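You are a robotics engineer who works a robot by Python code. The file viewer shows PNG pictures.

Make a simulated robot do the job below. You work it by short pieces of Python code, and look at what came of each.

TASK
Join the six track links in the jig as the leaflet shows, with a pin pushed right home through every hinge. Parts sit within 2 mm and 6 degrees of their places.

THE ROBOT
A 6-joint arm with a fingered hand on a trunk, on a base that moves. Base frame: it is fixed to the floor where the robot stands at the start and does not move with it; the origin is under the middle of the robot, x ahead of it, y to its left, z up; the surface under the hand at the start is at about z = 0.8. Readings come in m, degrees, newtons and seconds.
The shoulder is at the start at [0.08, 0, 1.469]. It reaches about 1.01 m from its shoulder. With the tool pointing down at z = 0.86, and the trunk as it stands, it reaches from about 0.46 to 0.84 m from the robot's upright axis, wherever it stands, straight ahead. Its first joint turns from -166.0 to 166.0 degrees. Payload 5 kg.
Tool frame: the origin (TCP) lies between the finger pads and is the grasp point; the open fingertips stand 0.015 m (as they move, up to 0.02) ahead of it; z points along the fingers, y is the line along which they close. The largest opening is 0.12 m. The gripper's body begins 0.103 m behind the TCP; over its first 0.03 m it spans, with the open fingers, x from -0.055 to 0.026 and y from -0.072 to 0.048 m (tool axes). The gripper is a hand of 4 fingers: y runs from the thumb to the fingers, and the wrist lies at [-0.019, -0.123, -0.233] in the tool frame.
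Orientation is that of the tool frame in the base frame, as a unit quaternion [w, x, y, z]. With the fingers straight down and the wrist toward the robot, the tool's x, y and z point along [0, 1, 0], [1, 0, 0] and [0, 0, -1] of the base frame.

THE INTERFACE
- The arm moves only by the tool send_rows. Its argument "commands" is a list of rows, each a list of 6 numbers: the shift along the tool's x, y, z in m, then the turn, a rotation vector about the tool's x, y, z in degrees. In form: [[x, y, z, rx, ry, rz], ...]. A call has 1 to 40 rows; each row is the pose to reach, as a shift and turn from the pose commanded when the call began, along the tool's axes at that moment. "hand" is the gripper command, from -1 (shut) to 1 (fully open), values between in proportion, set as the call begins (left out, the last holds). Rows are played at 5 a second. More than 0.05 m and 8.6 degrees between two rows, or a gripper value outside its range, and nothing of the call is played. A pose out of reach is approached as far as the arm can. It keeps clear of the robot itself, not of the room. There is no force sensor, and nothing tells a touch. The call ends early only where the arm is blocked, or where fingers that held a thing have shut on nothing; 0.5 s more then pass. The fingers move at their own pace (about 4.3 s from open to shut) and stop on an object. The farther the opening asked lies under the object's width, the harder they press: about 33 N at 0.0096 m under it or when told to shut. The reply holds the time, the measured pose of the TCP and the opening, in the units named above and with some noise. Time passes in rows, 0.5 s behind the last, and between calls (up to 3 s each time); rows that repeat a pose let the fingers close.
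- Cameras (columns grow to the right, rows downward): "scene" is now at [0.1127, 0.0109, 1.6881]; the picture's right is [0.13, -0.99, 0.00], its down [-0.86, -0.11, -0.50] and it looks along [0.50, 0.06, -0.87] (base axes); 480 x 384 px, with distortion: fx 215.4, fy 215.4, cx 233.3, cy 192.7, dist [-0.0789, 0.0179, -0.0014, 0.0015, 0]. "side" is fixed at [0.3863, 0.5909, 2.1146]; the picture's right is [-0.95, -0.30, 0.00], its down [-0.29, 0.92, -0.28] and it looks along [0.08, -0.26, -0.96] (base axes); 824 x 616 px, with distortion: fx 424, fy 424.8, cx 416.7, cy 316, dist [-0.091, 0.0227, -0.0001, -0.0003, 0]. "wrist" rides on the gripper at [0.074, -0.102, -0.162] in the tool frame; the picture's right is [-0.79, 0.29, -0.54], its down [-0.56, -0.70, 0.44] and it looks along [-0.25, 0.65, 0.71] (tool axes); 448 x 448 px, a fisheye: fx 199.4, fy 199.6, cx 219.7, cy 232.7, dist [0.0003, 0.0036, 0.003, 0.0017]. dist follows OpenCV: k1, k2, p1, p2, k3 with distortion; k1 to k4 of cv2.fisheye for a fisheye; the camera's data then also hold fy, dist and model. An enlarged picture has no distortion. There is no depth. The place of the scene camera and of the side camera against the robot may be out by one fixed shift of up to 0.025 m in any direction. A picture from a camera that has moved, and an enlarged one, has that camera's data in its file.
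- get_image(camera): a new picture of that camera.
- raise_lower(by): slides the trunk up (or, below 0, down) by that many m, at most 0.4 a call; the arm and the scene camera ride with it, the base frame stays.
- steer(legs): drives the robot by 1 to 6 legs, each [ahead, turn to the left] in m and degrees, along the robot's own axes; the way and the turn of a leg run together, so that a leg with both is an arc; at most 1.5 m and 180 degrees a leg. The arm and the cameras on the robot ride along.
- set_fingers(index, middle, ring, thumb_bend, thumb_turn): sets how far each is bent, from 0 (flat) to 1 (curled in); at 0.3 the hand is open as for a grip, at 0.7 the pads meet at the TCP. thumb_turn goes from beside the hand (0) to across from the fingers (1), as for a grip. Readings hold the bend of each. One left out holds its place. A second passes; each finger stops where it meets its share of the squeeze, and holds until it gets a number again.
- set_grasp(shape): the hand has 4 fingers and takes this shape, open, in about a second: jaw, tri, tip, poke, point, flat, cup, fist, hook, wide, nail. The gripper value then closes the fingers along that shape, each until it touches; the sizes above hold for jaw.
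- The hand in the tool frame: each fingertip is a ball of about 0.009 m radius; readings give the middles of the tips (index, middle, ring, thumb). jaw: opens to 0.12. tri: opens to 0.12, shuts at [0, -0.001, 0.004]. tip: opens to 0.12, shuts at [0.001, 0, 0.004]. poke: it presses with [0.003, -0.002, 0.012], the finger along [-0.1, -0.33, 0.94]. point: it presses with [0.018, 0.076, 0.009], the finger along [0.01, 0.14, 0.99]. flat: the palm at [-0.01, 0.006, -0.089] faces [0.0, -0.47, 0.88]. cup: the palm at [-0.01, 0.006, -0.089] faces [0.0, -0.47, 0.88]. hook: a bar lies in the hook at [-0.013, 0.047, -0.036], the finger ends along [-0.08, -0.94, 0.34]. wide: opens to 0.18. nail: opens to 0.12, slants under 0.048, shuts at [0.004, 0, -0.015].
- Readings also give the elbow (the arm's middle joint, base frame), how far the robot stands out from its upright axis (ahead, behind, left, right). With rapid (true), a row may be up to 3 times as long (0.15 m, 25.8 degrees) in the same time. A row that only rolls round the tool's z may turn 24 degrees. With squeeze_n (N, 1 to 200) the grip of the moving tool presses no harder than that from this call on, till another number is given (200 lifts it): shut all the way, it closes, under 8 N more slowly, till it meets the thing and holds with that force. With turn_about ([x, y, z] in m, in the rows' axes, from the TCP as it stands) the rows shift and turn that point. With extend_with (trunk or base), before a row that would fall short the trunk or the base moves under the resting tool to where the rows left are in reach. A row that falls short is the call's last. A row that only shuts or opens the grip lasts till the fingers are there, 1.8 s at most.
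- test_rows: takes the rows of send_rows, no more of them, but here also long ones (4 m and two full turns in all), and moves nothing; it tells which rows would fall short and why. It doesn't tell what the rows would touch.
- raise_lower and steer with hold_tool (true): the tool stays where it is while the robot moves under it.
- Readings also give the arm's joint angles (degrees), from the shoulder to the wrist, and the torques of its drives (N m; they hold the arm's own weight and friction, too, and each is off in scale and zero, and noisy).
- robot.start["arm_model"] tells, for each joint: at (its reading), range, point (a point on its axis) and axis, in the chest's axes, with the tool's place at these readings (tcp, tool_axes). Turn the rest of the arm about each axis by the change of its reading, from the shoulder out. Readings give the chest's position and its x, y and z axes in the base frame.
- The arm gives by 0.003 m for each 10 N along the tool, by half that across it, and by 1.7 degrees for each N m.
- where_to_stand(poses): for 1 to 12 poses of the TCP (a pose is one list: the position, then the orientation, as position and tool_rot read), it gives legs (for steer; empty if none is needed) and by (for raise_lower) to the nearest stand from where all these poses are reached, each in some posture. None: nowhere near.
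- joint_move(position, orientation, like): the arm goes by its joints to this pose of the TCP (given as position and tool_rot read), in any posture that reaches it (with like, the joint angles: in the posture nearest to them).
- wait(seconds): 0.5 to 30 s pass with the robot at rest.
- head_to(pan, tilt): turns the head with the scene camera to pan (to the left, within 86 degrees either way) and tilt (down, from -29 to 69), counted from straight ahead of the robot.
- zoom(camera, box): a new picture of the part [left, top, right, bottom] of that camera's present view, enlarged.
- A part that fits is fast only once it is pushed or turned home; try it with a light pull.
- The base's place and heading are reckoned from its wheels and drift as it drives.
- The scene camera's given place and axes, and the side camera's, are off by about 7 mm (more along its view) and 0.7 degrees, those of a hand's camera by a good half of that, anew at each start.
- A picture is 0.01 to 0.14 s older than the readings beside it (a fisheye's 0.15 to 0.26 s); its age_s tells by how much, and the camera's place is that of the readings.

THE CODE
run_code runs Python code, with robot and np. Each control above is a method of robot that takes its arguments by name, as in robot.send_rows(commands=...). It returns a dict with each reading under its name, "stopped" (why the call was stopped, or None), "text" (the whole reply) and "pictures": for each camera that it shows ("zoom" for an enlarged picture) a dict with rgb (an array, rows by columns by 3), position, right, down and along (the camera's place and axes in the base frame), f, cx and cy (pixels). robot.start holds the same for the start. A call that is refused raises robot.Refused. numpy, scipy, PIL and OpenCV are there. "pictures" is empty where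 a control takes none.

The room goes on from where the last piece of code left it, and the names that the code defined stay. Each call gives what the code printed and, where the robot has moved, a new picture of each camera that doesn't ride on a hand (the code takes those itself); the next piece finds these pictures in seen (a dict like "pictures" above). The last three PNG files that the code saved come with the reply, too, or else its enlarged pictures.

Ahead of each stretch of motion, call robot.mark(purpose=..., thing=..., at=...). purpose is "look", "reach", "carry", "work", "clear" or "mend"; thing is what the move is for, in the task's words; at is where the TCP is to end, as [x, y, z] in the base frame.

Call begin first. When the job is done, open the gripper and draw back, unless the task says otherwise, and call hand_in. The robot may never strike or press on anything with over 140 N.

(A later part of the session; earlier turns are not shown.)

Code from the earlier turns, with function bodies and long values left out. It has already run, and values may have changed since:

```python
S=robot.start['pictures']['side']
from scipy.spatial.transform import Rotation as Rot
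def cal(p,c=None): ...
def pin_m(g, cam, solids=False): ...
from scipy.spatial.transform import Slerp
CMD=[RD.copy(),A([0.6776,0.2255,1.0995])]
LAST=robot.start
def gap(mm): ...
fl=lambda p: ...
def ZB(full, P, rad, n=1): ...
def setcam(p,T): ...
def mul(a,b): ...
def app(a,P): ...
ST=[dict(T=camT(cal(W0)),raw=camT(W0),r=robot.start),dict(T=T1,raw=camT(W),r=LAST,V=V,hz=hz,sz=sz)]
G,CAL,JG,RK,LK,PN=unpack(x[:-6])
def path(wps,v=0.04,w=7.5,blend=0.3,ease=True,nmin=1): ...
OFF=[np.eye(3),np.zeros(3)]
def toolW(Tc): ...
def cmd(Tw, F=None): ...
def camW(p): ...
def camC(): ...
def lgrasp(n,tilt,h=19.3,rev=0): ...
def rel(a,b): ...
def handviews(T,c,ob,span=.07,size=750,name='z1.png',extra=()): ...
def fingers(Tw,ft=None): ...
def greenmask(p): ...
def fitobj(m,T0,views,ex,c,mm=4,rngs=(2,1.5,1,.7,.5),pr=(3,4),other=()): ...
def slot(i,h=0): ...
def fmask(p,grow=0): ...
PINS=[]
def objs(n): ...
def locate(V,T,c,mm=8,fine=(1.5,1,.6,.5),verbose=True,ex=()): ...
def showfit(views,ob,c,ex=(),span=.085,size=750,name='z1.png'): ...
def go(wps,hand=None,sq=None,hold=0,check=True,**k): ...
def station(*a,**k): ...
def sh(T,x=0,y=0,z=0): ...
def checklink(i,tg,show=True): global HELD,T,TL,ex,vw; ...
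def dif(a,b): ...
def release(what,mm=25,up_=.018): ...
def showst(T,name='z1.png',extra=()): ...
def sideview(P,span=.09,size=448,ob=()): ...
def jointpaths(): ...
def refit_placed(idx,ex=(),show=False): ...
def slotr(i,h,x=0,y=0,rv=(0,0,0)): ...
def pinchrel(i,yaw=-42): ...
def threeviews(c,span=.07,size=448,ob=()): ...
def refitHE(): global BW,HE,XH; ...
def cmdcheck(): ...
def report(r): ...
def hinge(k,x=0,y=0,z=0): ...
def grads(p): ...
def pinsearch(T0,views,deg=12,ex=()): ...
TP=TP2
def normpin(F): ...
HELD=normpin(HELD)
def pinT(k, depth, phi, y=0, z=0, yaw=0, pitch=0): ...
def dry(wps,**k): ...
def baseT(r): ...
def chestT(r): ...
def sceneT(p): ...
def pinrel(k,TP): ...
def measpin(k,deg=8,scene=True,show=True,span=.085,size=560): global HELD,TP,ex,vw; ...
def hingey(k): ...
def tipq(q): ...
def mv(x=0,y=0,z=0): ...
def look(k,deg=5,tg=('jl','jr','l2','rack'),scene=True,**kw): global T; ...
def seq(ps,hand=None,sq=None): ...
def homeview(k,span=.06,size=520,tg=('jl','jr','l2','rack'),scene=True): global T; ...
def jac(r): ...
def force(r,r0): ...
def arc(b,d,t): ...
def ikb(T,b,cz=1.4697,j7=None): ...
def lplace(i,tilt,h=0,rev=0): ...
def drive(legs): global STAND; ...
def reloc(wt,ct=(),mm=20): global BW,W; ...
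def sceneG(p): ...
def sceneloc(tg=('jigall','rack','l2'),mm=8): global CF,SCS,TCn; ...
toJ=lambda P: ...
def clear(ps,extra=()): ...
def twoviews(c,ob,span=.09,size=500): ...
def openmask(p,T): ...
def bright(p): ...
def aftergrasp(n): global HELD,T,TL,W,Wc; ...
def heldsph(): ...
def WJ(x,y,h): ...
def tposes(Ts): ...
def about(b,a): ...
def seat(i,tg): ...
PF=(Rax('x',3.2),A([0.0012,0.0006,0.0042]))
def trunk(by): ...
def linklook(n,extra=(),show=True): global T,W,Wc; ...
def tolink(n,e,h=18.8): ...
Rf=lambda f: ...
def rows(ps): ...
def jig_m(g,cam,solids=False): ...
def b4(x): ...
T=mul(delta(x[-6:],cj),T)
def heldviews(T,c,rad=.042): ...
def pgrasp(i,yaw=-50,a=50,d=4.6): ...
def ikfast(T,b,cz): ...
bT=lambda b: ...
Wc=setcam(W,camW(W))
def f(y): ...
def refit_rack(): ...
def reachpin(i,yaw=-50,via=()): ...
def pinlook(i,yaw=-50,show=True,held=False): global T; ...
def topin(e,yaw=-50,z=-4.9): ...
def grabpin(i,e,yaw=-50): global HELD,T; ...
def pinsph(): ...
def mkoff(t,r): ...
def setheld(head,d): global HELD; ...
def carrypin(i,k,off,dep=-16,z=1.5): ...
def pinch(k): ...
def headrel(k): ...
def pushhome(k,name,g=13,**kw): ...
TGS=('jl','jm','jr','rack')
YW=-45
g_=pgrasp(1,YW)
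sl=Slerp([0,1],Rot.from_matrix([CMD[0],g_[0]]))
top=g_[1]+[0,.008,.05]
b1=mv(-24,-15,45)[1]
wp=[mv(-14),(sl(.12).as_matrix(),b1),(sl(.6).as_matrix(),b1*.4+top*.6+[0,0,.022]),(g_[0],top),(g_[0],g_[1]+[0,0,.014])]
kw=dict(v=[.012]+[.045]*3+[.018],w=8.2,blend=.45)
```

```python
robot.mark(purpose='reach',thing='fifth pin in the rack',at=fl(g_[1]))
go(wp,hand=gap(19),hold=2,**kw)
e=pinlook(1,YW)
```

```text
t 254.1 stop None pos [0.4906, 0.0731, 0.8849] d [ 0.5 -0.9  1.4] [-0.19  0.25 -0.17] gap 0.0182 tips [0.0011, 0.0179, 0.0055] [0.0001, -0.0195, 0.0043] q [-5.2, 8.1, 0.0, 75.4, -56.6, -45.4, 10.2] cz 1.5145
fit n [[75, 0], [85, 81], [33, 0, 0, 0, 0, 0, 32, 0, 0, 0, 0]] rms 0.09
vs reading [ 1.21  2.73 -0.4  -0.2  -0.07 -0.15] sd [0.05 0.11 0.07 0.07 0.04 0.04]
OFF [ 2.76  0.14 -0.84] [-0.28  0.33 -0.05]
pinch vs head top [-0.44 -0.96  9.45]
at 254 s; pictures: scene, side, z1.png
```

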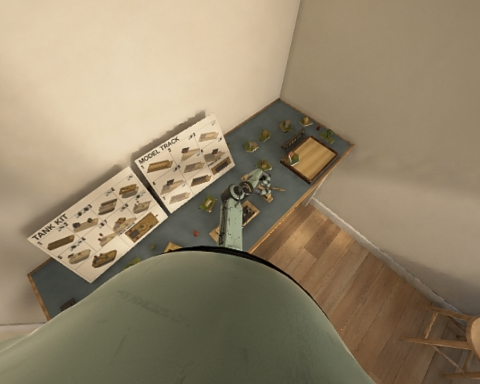

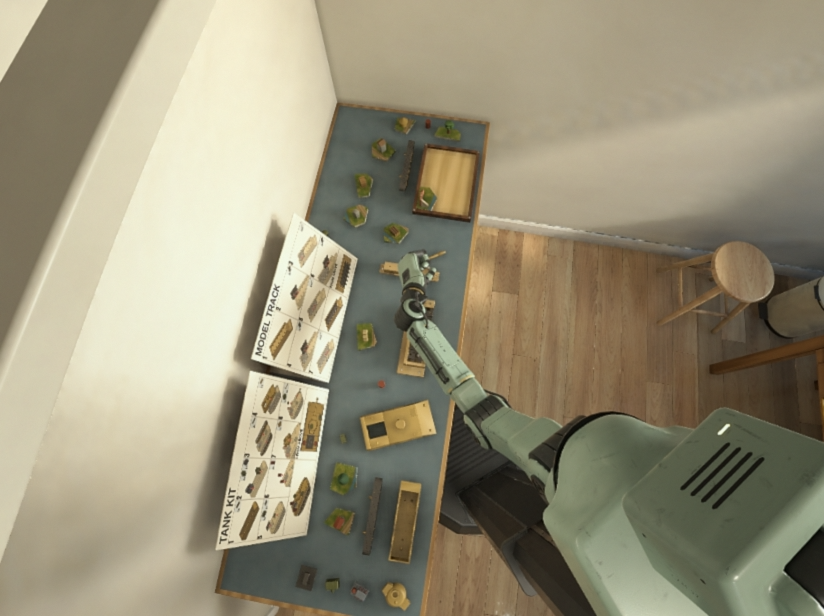

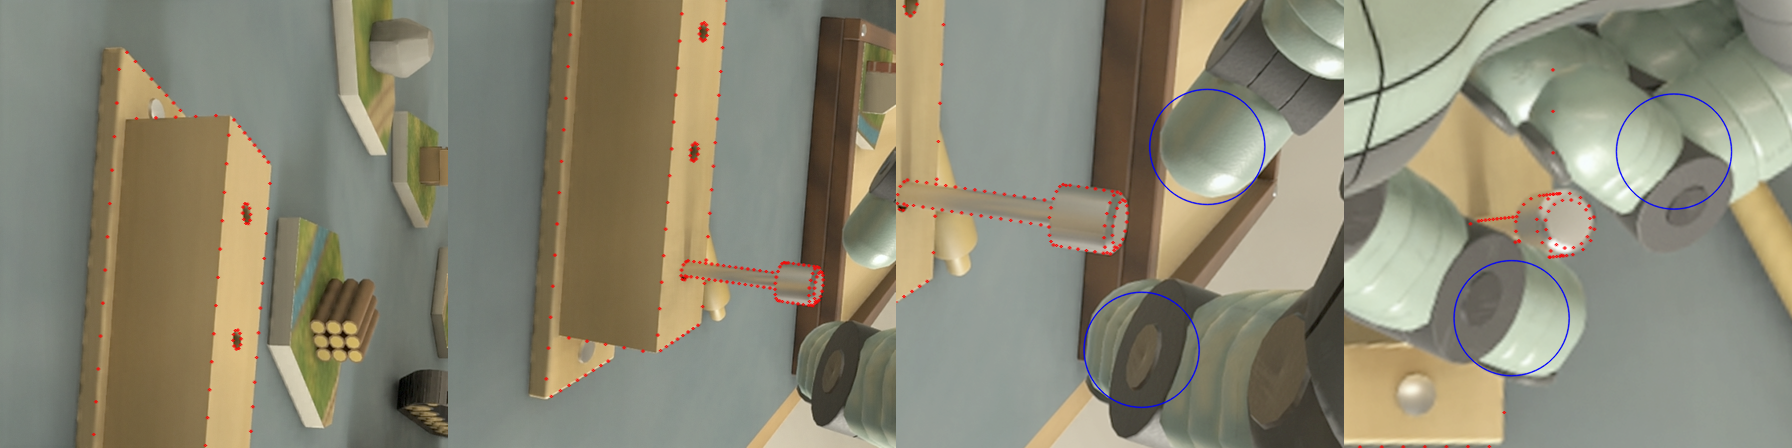

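```python
grabpin(1,e,YW)
```

```text
t 255.8 stop None pos [0.4927, 0.0746, 0.8707] d [ 1.4 -0.2  1. ] [-0.19  0.25 -0.17] gap 0.0182 tips [0.0011, 0.0179, 0.0055] [0.0001, -0.0195, 0.0043] q [-5.5, 8.7, 0.0, 72.2, -58.9, -44.2, 13.6] cz 1.5141
fit n [[76, 0], [85, 57], [33, 0, 0, 0, 0, 0, 28, 0, 0, 0, 0]] rms 0.085
vs reading [ 2.05  1.95  0.45 -0.21 -0.01 -0.05] sd [0.05 0.12 0.07 0.06 0.04 0.04]
OFF [ 3.43  0.99 -0.81] [-0.25  0.3   0.  ]
pinch vs head top [ 0.09  1.44 -4.18]
t 257.3 stop None pos [0.4929, 0.0742, 0.8696] d [2.3 0.2 0.6] [-0.07  0.26 -0.25] gap 0.0055 tips [0.002, 0.0108, 0.005] [0.0003, -0.0114, 0.0026] q [-5.3, 8.8, 0.0, 71.9, -59.1, -44.0, 13.7] cz 1.5141
fit n [[75], [86], [33, 0, 0, 0, 0, 0, 27, 0, 0, 0, 0]] rms 0.076
vs reading [-0.3   2.69 -1.46 -0.24 -0.12 -0.13] sd [0.07 0.14 0.08 0.06 0.04 0.05]
OFF [ 3.41  0.69 -1.3 ] [-0.26  0.3  -0.01]
pinch vs head top [ 0.16  0.16 -5.38]
head [ 0.7034 -0.351   4.4806] dir [ 0.7503 -0.0749  0.6569]
at 257 s; pictures: scene, side, z1.png
```

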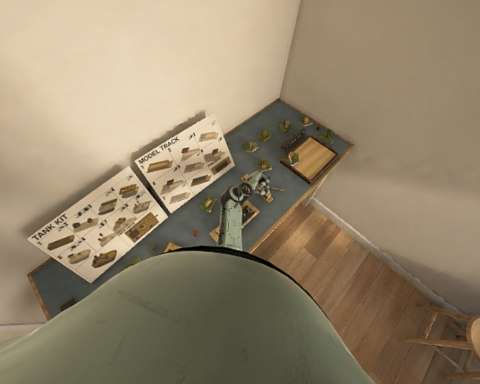

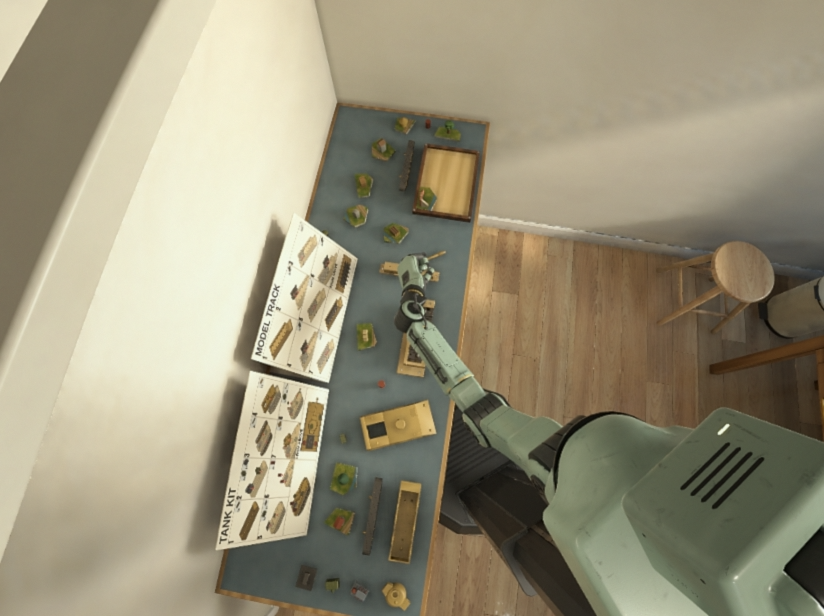

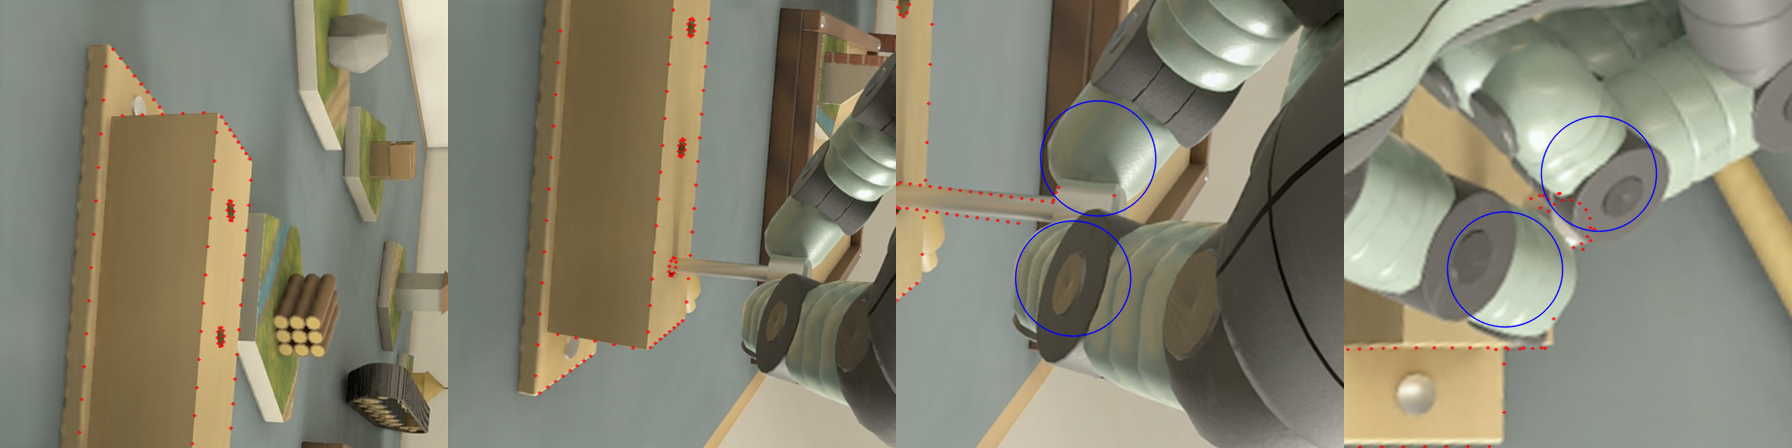

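```python
setheld([2.2,-.2,2.4],[.738,-.08,.67])
OINS=mkoff([4.2,-.6,.5],[-.02,.45,.25])
wp,kw,e_=carrypin(1,5,OINS,dep=-15,z=.5)
```

```text
n 22 min [ -5.  -4.  74. -58. -80.   1.] max [ 40.   8. 103.  31. -44.  22.] end [ 40.  -4.  91.  31. -75.  22.] err 0.0
{'table': (16, 1), 'horn6': (30, 22), 'jig': (17, 22), 'rack': (31, 22)}
at 257 s; pictures: none, as the robot has not moved
```

```python
robot.mark(purpose='carry',thing='fifth pin to hinge 5',at=fl(e_[1]))
go(wp,hold=2,**kw)
refit_placed([2,3,4,5])
look(5,8,tg=TGS,show=False); measpin(5,0); print(hingey(5),pinch(5),headrel(5))
```

```text
t 262.2 stop None pos [0.3484, 0.2037, 0.8385] d [-1.  -1.3  0.4] [-0.1   0.53  0.07] gap 0.006 tips [0.002, 0.0108, 0.005] [0.001, -0.0126, 0.0023] q [39.1, -4.2, 0.0, 90.9, 30.4, -75.2, 22.5] cz 1.5141
fit n [[154, 139, 236, 240, 240, 227, 226]] rms 0.128
placed [ 0.34  0.22  0.31  0.32  0.25  0.14  0.02  0.21 -0.09 -0.31  0.06  0.51
 -0.08  0.08]
fit n [[75, 161, 161, 100, 0, 0, 0, 50, 50, 4, 0], [45, 76, 162, 170, 188, 45, 0, 51, 53, 52, 50], [87, 0, 0, 0, 45, 176, 198, 0, 0, 0, 27], [147]] rms 0.114
vs reading [ 1.67  1.27  1.38 -0.03 -0.23  0.07] sd [0.03 0.03 0.05 0.02 0.03 0.02]
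OFF [ 3.29 -1.38  1.04] [-0.13  0.79  0.21]
fit n [[190, 218, 194, 194, 189, 186, 190, 44, 45, 48, 47], [162]] rms 0.14
fit n [[97], [43], [38]] rms 0.129
tip x y z, yaw, dip [-16.17  -0.77   1.04  -0.17   0.44] expected [-16.04  -0.65   0.65  -0.04   0.35] head [ 2.3527 -0.4612  2.0035] dir [ 0.7382 -0.0772  0.6702]
fit n [[91], [47], [39]] rms 0.127
tip x y z, yaw, dip [-16.2   -0.76   1.12  -0.19   0.64] expected [-16.17  -0.77   1.04  -0.17   0.44] head [ 2.4713 -0.6418  1.807 ] dir [ 0.7364 -0.075   0.6723]
0.249972484171745 [-75.4  -0.2  -1.1] [-75.9  -0.6   1.8]
at 262 s; pictures: scene, side, z1.png
```

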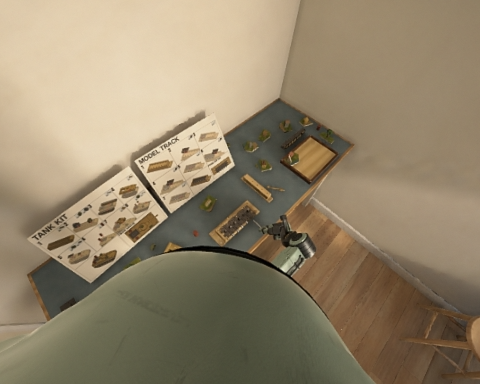

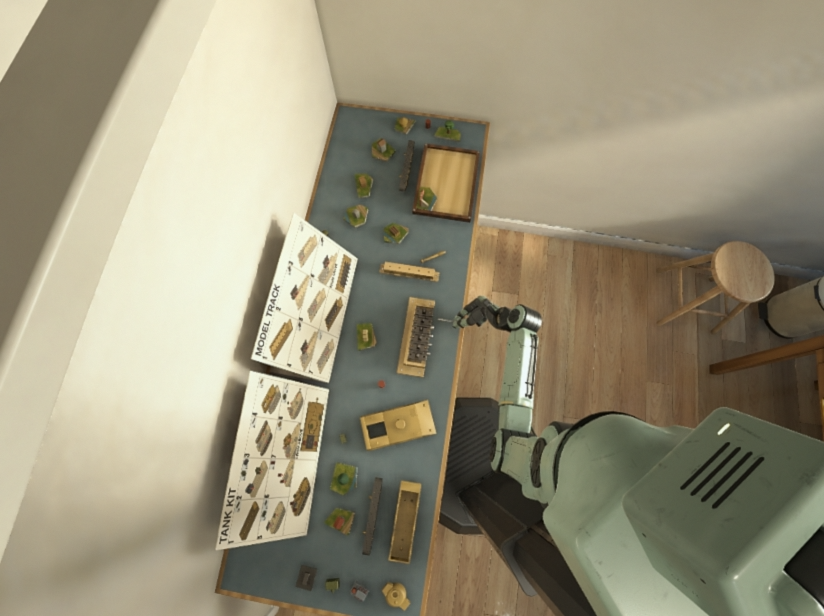

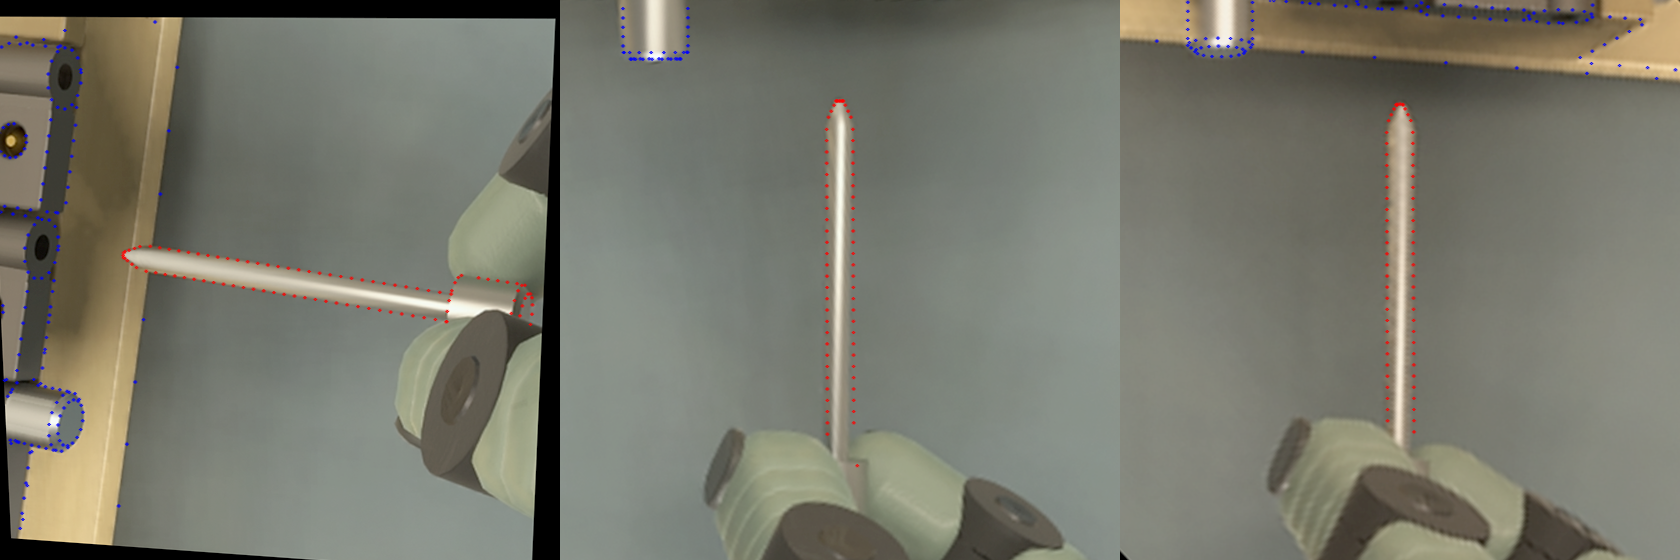

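```python
go([mv(13.5,.8,-.9)],v=.003,hold=2)
look(5,3,tg=TGS); print(pinch(5),headrel(5))
```

```text
t 264.1 stop None pos [0.3614, 0.2063, 0.8374] d [-1.2 -1.9  0.2] [-0.1   0.53  0.07] gap 0.006 tips [0.002, 0.0108, 0.005] [0.001, -0.0126, 0.0023] q [36.8, -4.3, 0.0, 90.8, 30.0, -73.9, 24.4] cz 1.5141
fit n [[72, 160, 161, 103, 0, 0, 0, 50, 50, 7, 0], [44, 66, 160, 170, 184, 38, 0, 35, 51, 50, 51], [88, 0, 0, 0, 35, 177, 204, 0, 0, 0, 22], [149]] rms 0.112
vs reading [ 0.93  2.51  2.03 -0.04 -0.19  0.09] sd [0.03 0.02 0.05 0.02 0.03 0.01]
OFF [ 3.24 -1.4   0.55] [-0.09  0.75  0.22]
fit n [[188, 217, 195, 195, 188, 182, 196, 45, 47, 49, 47], [162]] rms 0.139
fit n [[91], [50], [53]] rms 0.115
tip x y z, yaw, dip [-2.85 -0.03 -1.   -0.3   1.18] expected [-2.85  0.03 -0.21 -0.18  0.6 ] head [ 2.3572 -0.5888  1.9532] dir [ 0.7318 -0.0678  0.6781]
[-62.    0.6  -2.5] [-62.5   0.3   0.2]
at 264 s; pictures: scene, side, z1.png
```

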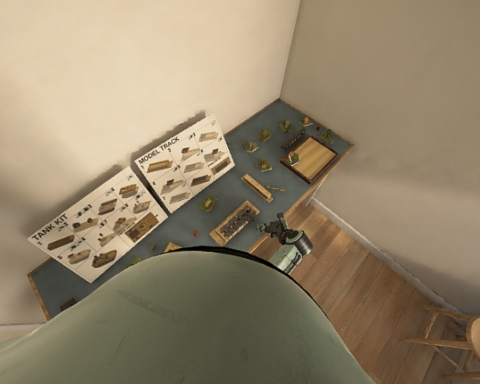

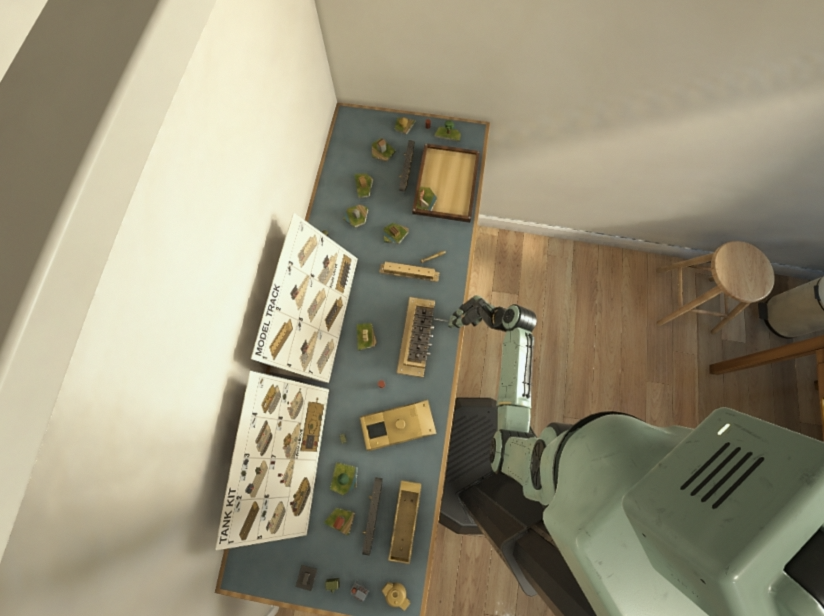

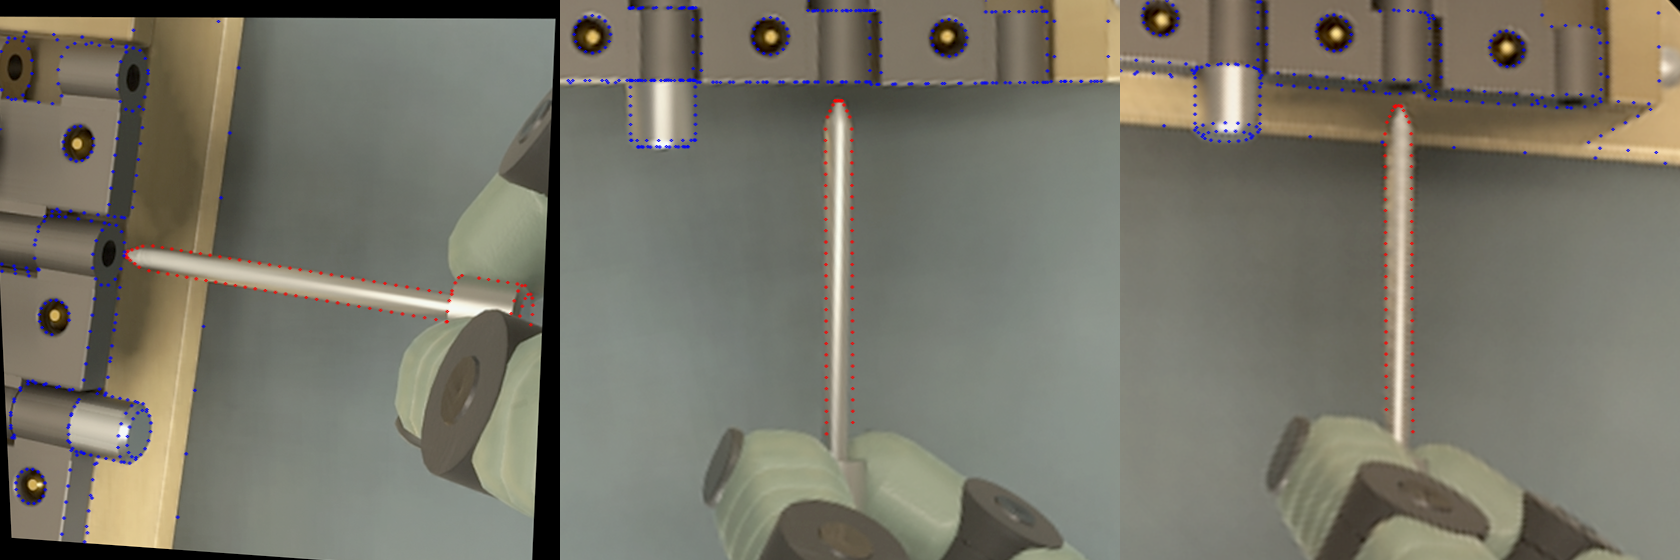

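```python
robot.mark(purpose='work',thing='fifth pin into hinge 5',at=fl(mv(50,0,0)[1]))
go([mv(1.4,.2,.8),mv(8.3,.2,.6)],v=[.0014,.0025],hold=1)
look(5,2,tg=TGS); print(pinch(5),headrel(5))
```

```text
t 265.8 stop None pos [0.3707, 0.2089, 0.8404] d [-0.  -0.9  2.6] [-0.2   0.64  0.07] gap 0.0067 tips [0.0022, 0.0109, 0.0049] [0.0016, -0.012, 0.0032] q [35.3, -4.4, 0.0, 91.1, 29.6, -73.4, 25.8] cz 1.5148
fit n [[73, 165, 163, 97, 0, 0, 0, 51, 49, 0, 0], [44, 77, 165, 169, 181, 36, 0, 46, 50, 50, 52], [88, 0, 0, 0, 36, 169, 198, 0, 0, 0, 24], [148]] rms 0.121
vs reading [ 1.29  1.2   0.64 -0.04 -0.15  0.07] sd [0.03 0.03 0.05 0.02 0.03 0.01]
OFF [ 2.95 -1.    1.33] [-0.14  0.75  0.12]
fit n [[188, 222, 194, 193, 190, 185, 192, 48, 47, 45, 46], [161]] rms 0.149
fit n [[73], [48], [43]] rms 0.12
tip x y z, yaw, dip [ 5.28  2.14 -0.6   0.52  1.78] expected [ 5.18  0.49  0.36 -0.4   1.19] head [ 1.9807 -0.9895  2.507 ] dir [ 0.7195 -0.0756  0.6904]
[-54.    1.2  -1.1] [-54.4   1.6   1.3]
at 266 s; pictures: scene, side, z1.png
```

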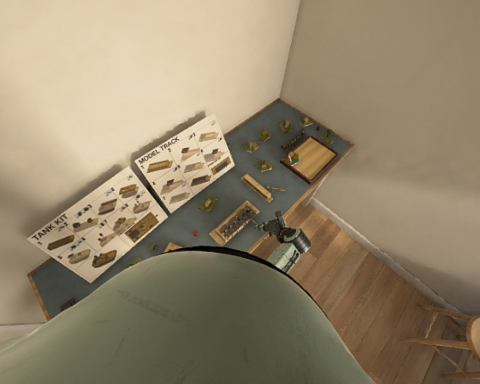

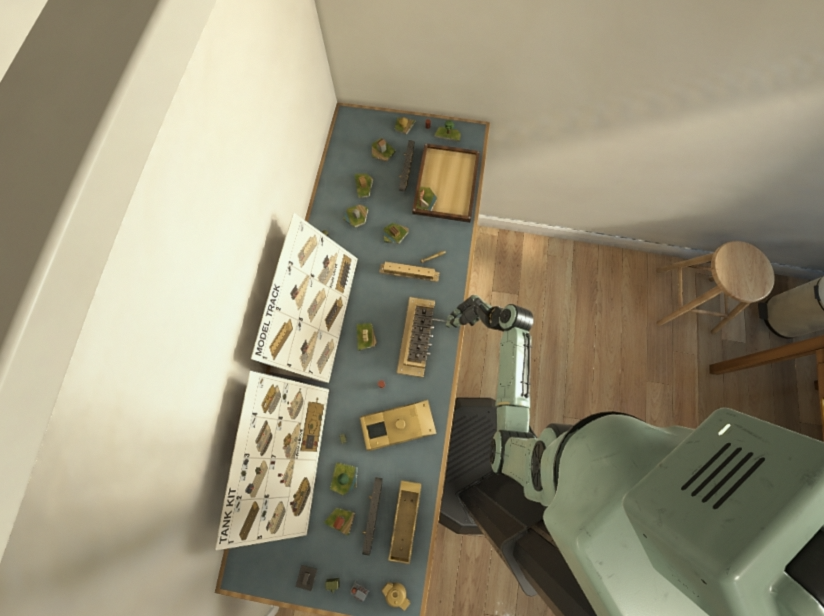

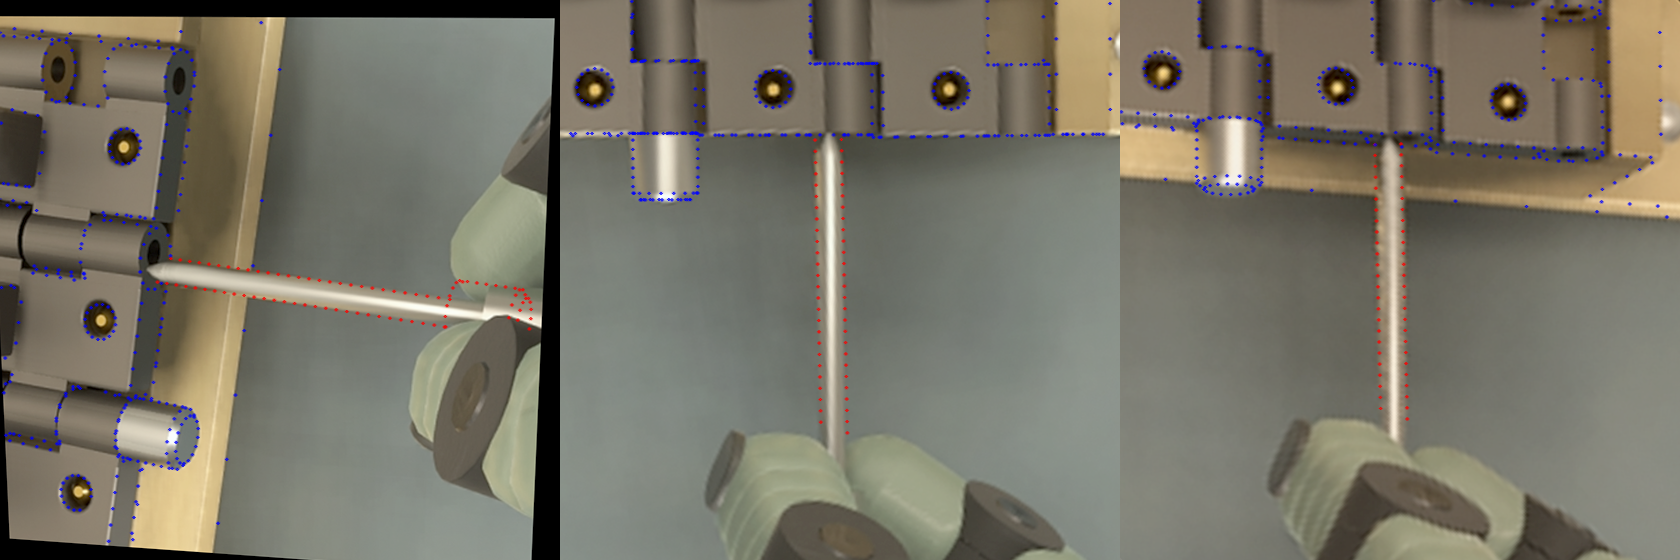

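```python
print(LAST['text']); print([s['r']['joint torques'] for s in ST[-3:]])
H_old=HELD
d_=-HELD[0][:,2]; setheld(app(HELD,[0,0,-.0055])*1000-d_*5.6,d_+[1e-4,0,0])
measpin(5,2,show=False); measpin(5,0); print(pinch(5),headrel(5))
pc=mul(toolW(T),PF)[1]
hz=ZB(Wc,pc,.022,3); sz=ZB(cal(S),pc,.05,3); cz=ZB(CF,pc,.04,3); tz=ZB(Wc,hinge(5),.015,3)
from PIL import Image
ims=[Image.fromarray(np.clip(p['rgb'],0,255).astype(np.uint8)).resize((int(600*p['rgb'].shape[1]/p['rgb'].shape[0]),600),Image.LANCZOS) for p in (hz,tz,cz)]
Wd=sum(i.width for i in ims); o=Image.new('RGB',(Wd,600)); x=0
for i in ims: o.paste(i,(x,0)); x+=i.width
o.save('z2.png')
```

```text
time_s: 265.8
position: [0.3707, 0.2089, 0.8404]
tool_rot: [-0.278, 0.907, -0.061, 0.31]
finger_gap: 0.0067
shape: tip
bend: [0.68, 1.0, 1.0, 0.68, 1.0]
fingertips: [[0.0022, 0.0109, 0.0049], [-0.011, -0.0023, -0.0691], [-0.0334, -0.0047, -0.0773], [0.0016, -0.012, 0.0032]]
joint angles: [35.3, -4.4, 0.0, 91.1, 29.6, -73.4, 25.8]
joint torques: [-1.94, 10.17, -0.03, 8.92, 1.92, 0.47, 0.01]
elbow: [0.1376, 0.5374, 1.1052]
joints allow a turn about the tool's z of: [90.0, -90.0]
trunk travel left (down, up): [-0.794, 0.046]
robot x, y, heading: [0.0792, 0.5991, -42.1]
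stands out: [0.518, 0.296, 0.338, 0.338]
chest position: [0.0741, 0.5984, 1.5148]
chest axes: [[0.7398, -0.6728, 0.0003], [0.6728, 0.7398, 0.0004], [-0.0005, -0.0001, 1.0]]
head pan, tilt: [7.4, 60.0]
[[-1.18, 9.09, -0.09, 8.9, 1.09, 0.59, -0.06], [-0.49, 9.46, -0.1, 9.24, 1.08, 0.61, -0.05], [-1.94, 10.17, -0.03, 8.92, 1.92, 0.47, 0.01]]
fit n [[87], [49], [41]] rms 0.114
tip x y z, yaw, dip [0.2  2.38 0.13 1.01 0.85] expected [-0.31  2.09 -0.42  0.52  1.77] head [-1.807  -0.1942 -0.8406] dir [ 0.7246 -0.0917  0.683 ]
fit n [[87], [53], [42]] rms 0.115
tip x y z, yaw, dip [0.38 2.38 0.03 1.1  0.68] expected [0.2  2.38 0.13 1.01 0.85] head [-1.7806  0.0281 -0.5689] dir [ 0.7256 -0.0946  0.6816]
[-54.    1.2  -1.1] [-59.3   1.2   0.7]
at 266 s; pictures: z1.png, z2.png
```

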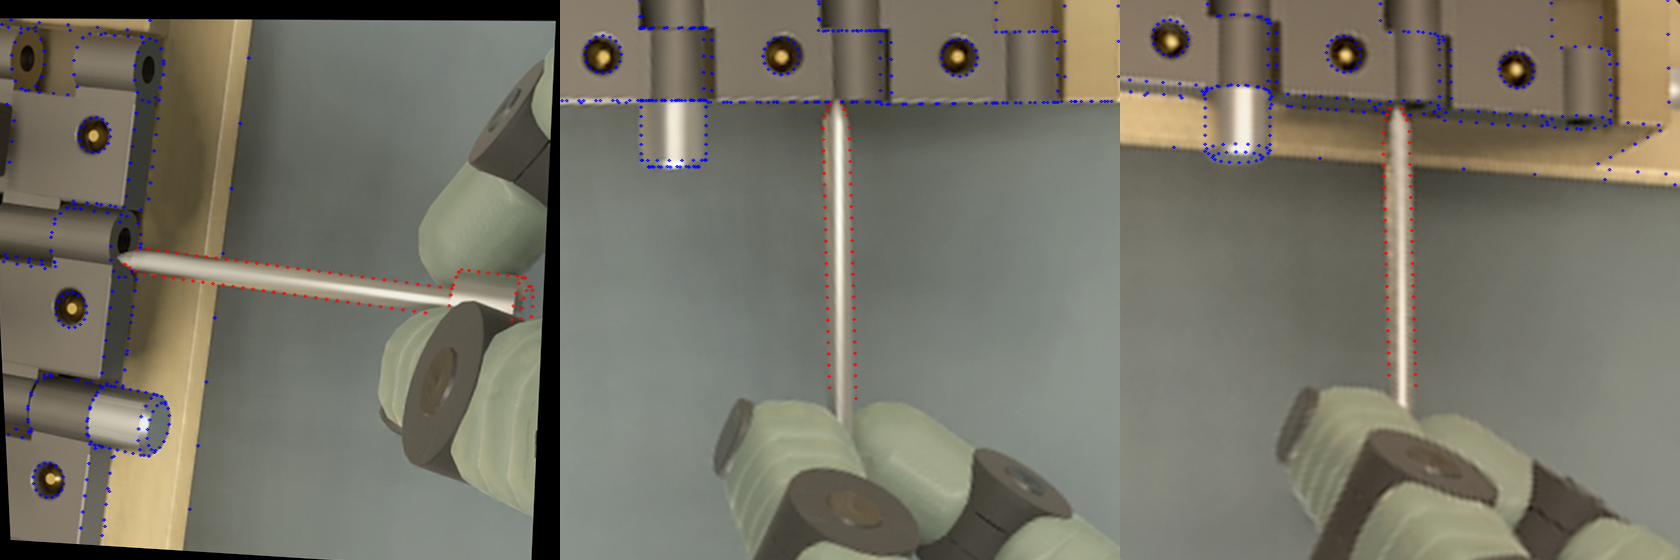

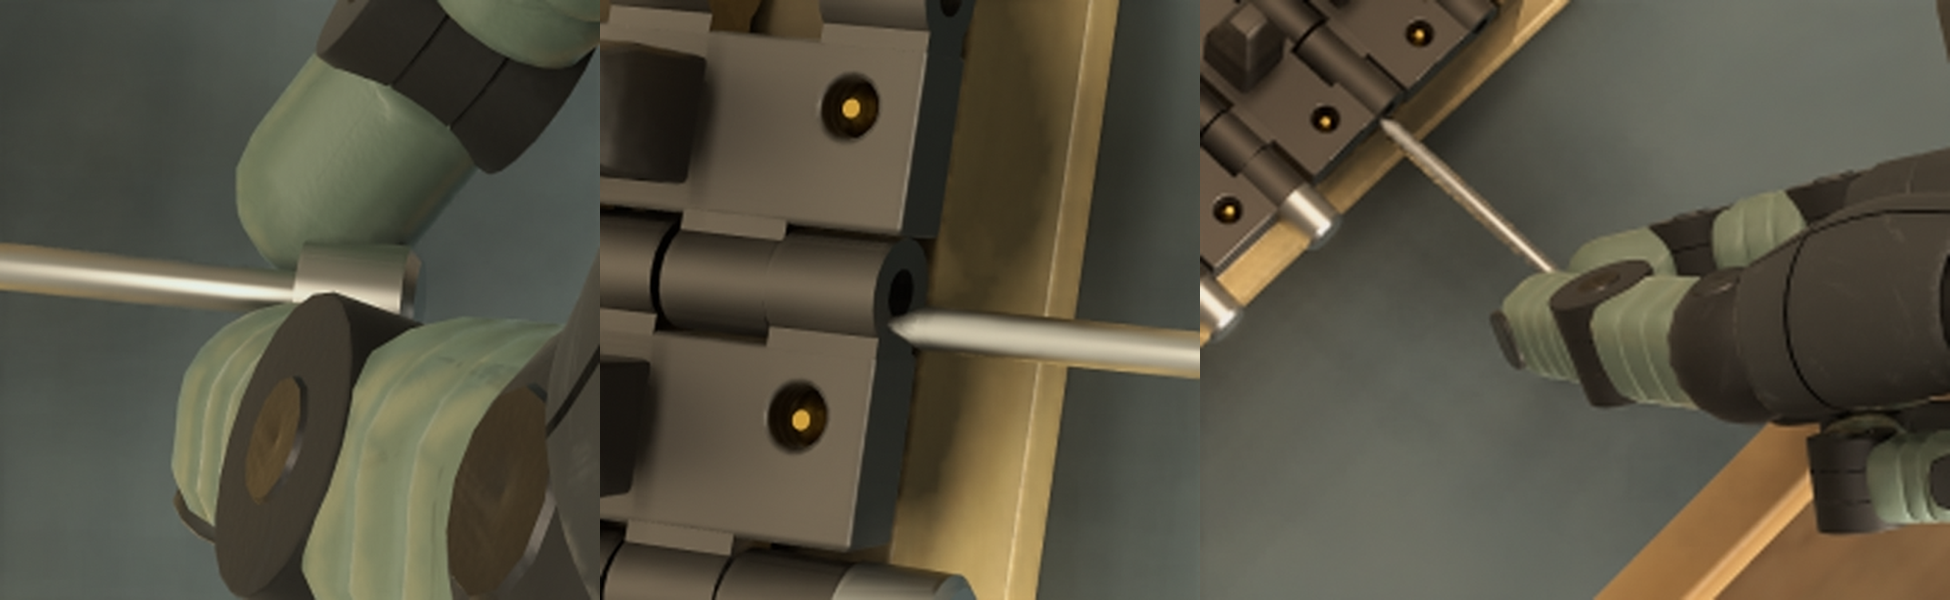

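```python
robot.mark(purpose='mend',thing='fifth pin, tip back in line with hinge 5',at=fl(mv(-2,-1.9,0)[1]))
go([mv(-1.8,-.3,0),mv(-2,-1.9,0)],v=.0012,hold=2)
look(5,3,tg=TGS); print(pinch(5),headrel(5),LAST['joint torques'])
```

```text
t 267.5 stop None pos [0.3685, 0.2064, 0.8394] d [-0.6 -1.2  1.6] [-0.2   0.53  0.03] gap 0.006 tips [0.0022, 0.0109, 0.0049] [0.0016, -0.012, 0.0032] q [35.7, -4.2, 0.0, 91.0, 29.7, -73.6, 25.5] cz 1.514
fit n [[73, 164, 163, 102, 0, 0, 0, 50, 50, 4, 0], [44, 73, 163, 171, 181, 36, 0, 41, 50, 50, 52], [87, 0, 0, 0, 35, 170, 197, 0, 0, 0, 23], [145]] rms 0.121
vs reading [ 1.44  1.31  3.41  0.02 -0.04  0.12] sd [0.03 0.03 0.05 0.02 0.04 0.02]
OFF [ 3.4  -0.52  1.51] [-0.11  0.68  0.14]
fit n [[186, 220, 194, 194, 189, 186, 189, 46, 49, 49, 48], [168]] rms 0.148
fit n [[90], [56], [47]] rms 0.121
tip x y z, yaw, dip [-0.48 -0.45 -3.46 -0.52  4.22] expected [-1.08  0.9   0.29  1.12  0.6 ] head [-1.3578 -0.3542  0.0484] dir [ 0.7023 -0.0363  0.711 ]
[-55.4  -0.3  -0.9] [-60.    0.1   0.9] [-0.5, 9.35, -0.01, 9.49, 1.04, 0.59, -0.05]
at 268 s; pictures: scene, side, z1.png
```

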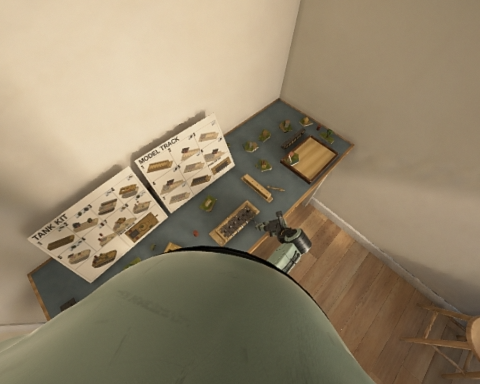

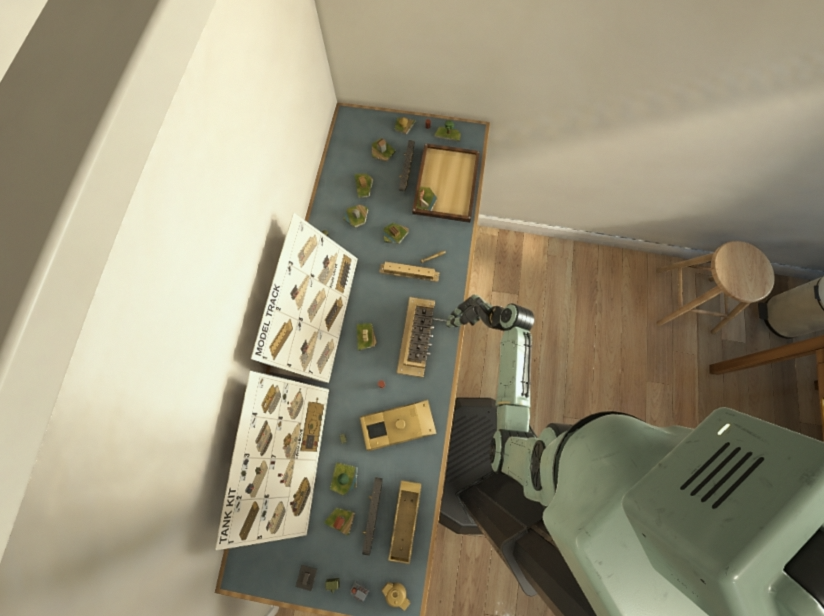

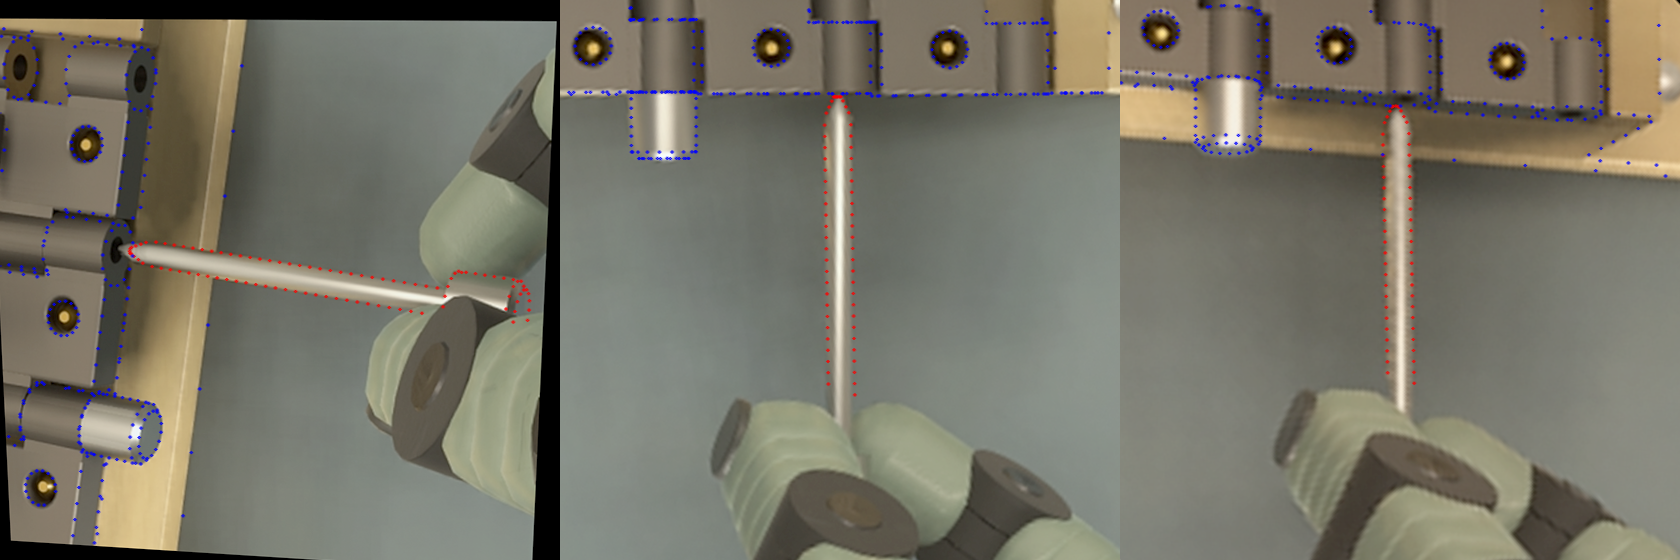

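```python
def tipview(k,TPs,fn='z2.png'):
    c=hinge(k,-1); hz=ZB(Wc,c,.012,3); sz=ZB(cal(S),c,.06,3); cz=ZB(CF,c,.05,3)
    V=[(hz,setcam(hz,T)),(sz,cal(sz)),(cz,setcam(cz,TCn))]
    showfit(V,[(pin_m,G,TPs)]+objs('jig'),c,[],span=.022,size=600)
    return V
h0=app(HELD,[0,0,-.0055])*1000
setheld(h0+[0,0,-.2],[.722,-.058,.690]); measpin(5,0,show=False); measpin(5,0,show=False)
V=tipview(5,TP)
Image.fromarray(np.clip(V[0][0]['rgb']*1.5,0,255).astype(np.uint8)).resize((700,700),Image.LANCZOS).save('z2.png')
```

```text
fit n [[91], [55], [47]] rms 0.118
tip x y z, yaw, dip [-0.41 -0.33 -2.99 -0.37  3.76] expected [-0.49 -0.37 -1.18 -0.38  2.16] head [-1.3221 -0.3143  0.061 ] dir [ 0.7058 -0.0428  0.7071]
fit n [[85], [54], [52]] rms 0.115
tip x y z, yaw, dip [-0.43 -0.38 -3.17 -0.5   3.87] expected [-0.41 -0.33 -2.99 -0.37  3.76] head [-1.4097 -0.3495  0.1322] dir [ 0.7057 -0.04    0.7074]
at 268 s; pictures: z1.png, z2.png
```

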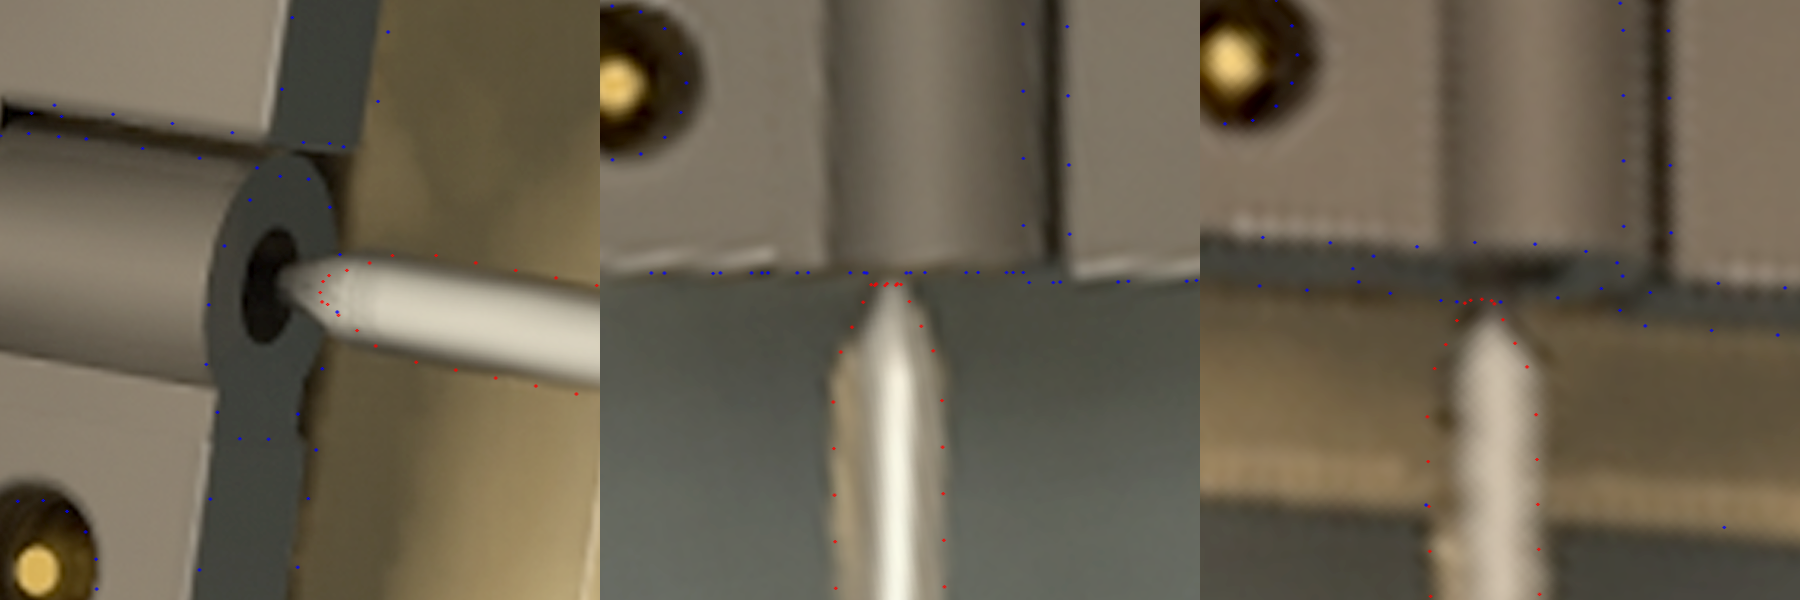

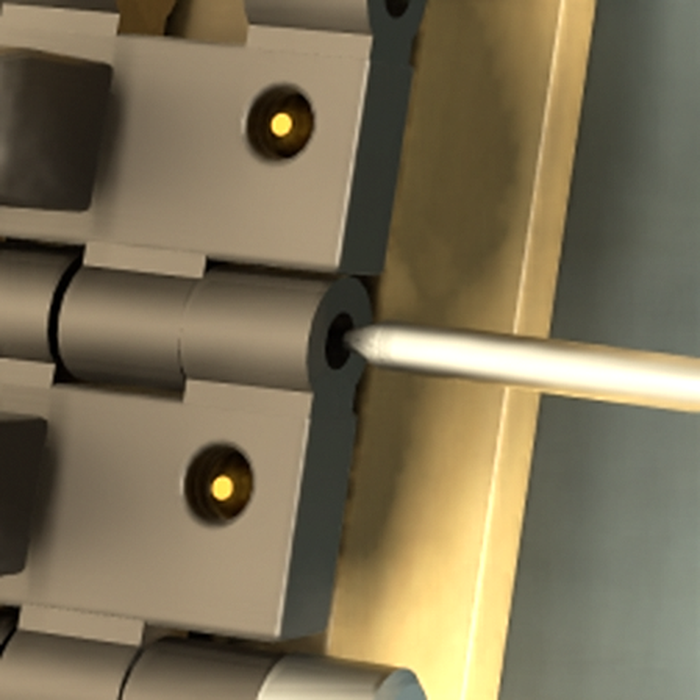

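```python
setheld(h0,[.724,-.06,.687])
robot.mark(purpose='work',thing='fifth pin into hinge 5',at=fl(mv(43,0,-1)[1]))
go([mv(.6,.15,.45),mv(2.4,.2,.5)],v=.001,hold=2)
look(5,0,tg=TGS,show=False); print(pinch(5),headrel(5),LAST['joint torques']); V=tipview(5,TP)
```

```text
t 269.0 stop None pos [0.37, 0.2063, 0.8392] d [-1.4 -1.9  0.9] [-0.2   0.53  0.03] gap 0.0061 tips [0.0022, 0.0109, 0.0049] [0.0007, -0.0113, 0.0035] q [35.4, -4.3, 0.0, 91.0, 29.7, -73.4, 25.8] cz 1.514
fit n [[70, 165, 162, 95, 0, 0, 0, 51, 50, 0, 0], [43, 74, 163, 172, 180, 34, 0, 42, 51, 50, 51], [88, 0, 0, 0, 36, 170, 201, 0, 0, 0, 22], [145]] rms 0.119
vs reading [ 2.83  0.54  1.98  0.1  -0.13  0.03] sd [0.03 0.03 0.05 0.02 0.03 0.02]
OFF [ 2.37 -0.3   1.  ] [-0.11  0.7   0.14]
fit n [[191, 216, 194, 194, 189, 188, 191, 47, 46, 48, 47], [160]] rms 0.149
fit n [[61], [24], [27]] rms 0.137
tip x y z, yaw, dip [ 1.36 -0.45 -1.72 -1.23  2.48] expected [ 1.06  0.29 -1.1  -0.38  1.95] head [-1.2052 -0.4697  0.3652] dir [ 0.725  -0.0426  0.6875]
[-54.    0.3  -1. ] [-58.3   0.8   0.9] [-1.2, 9.45, 0.03, 9.12, 1.46, 0.52, -0.04]
at 269 s; pictures: scene, side, z1.png
```

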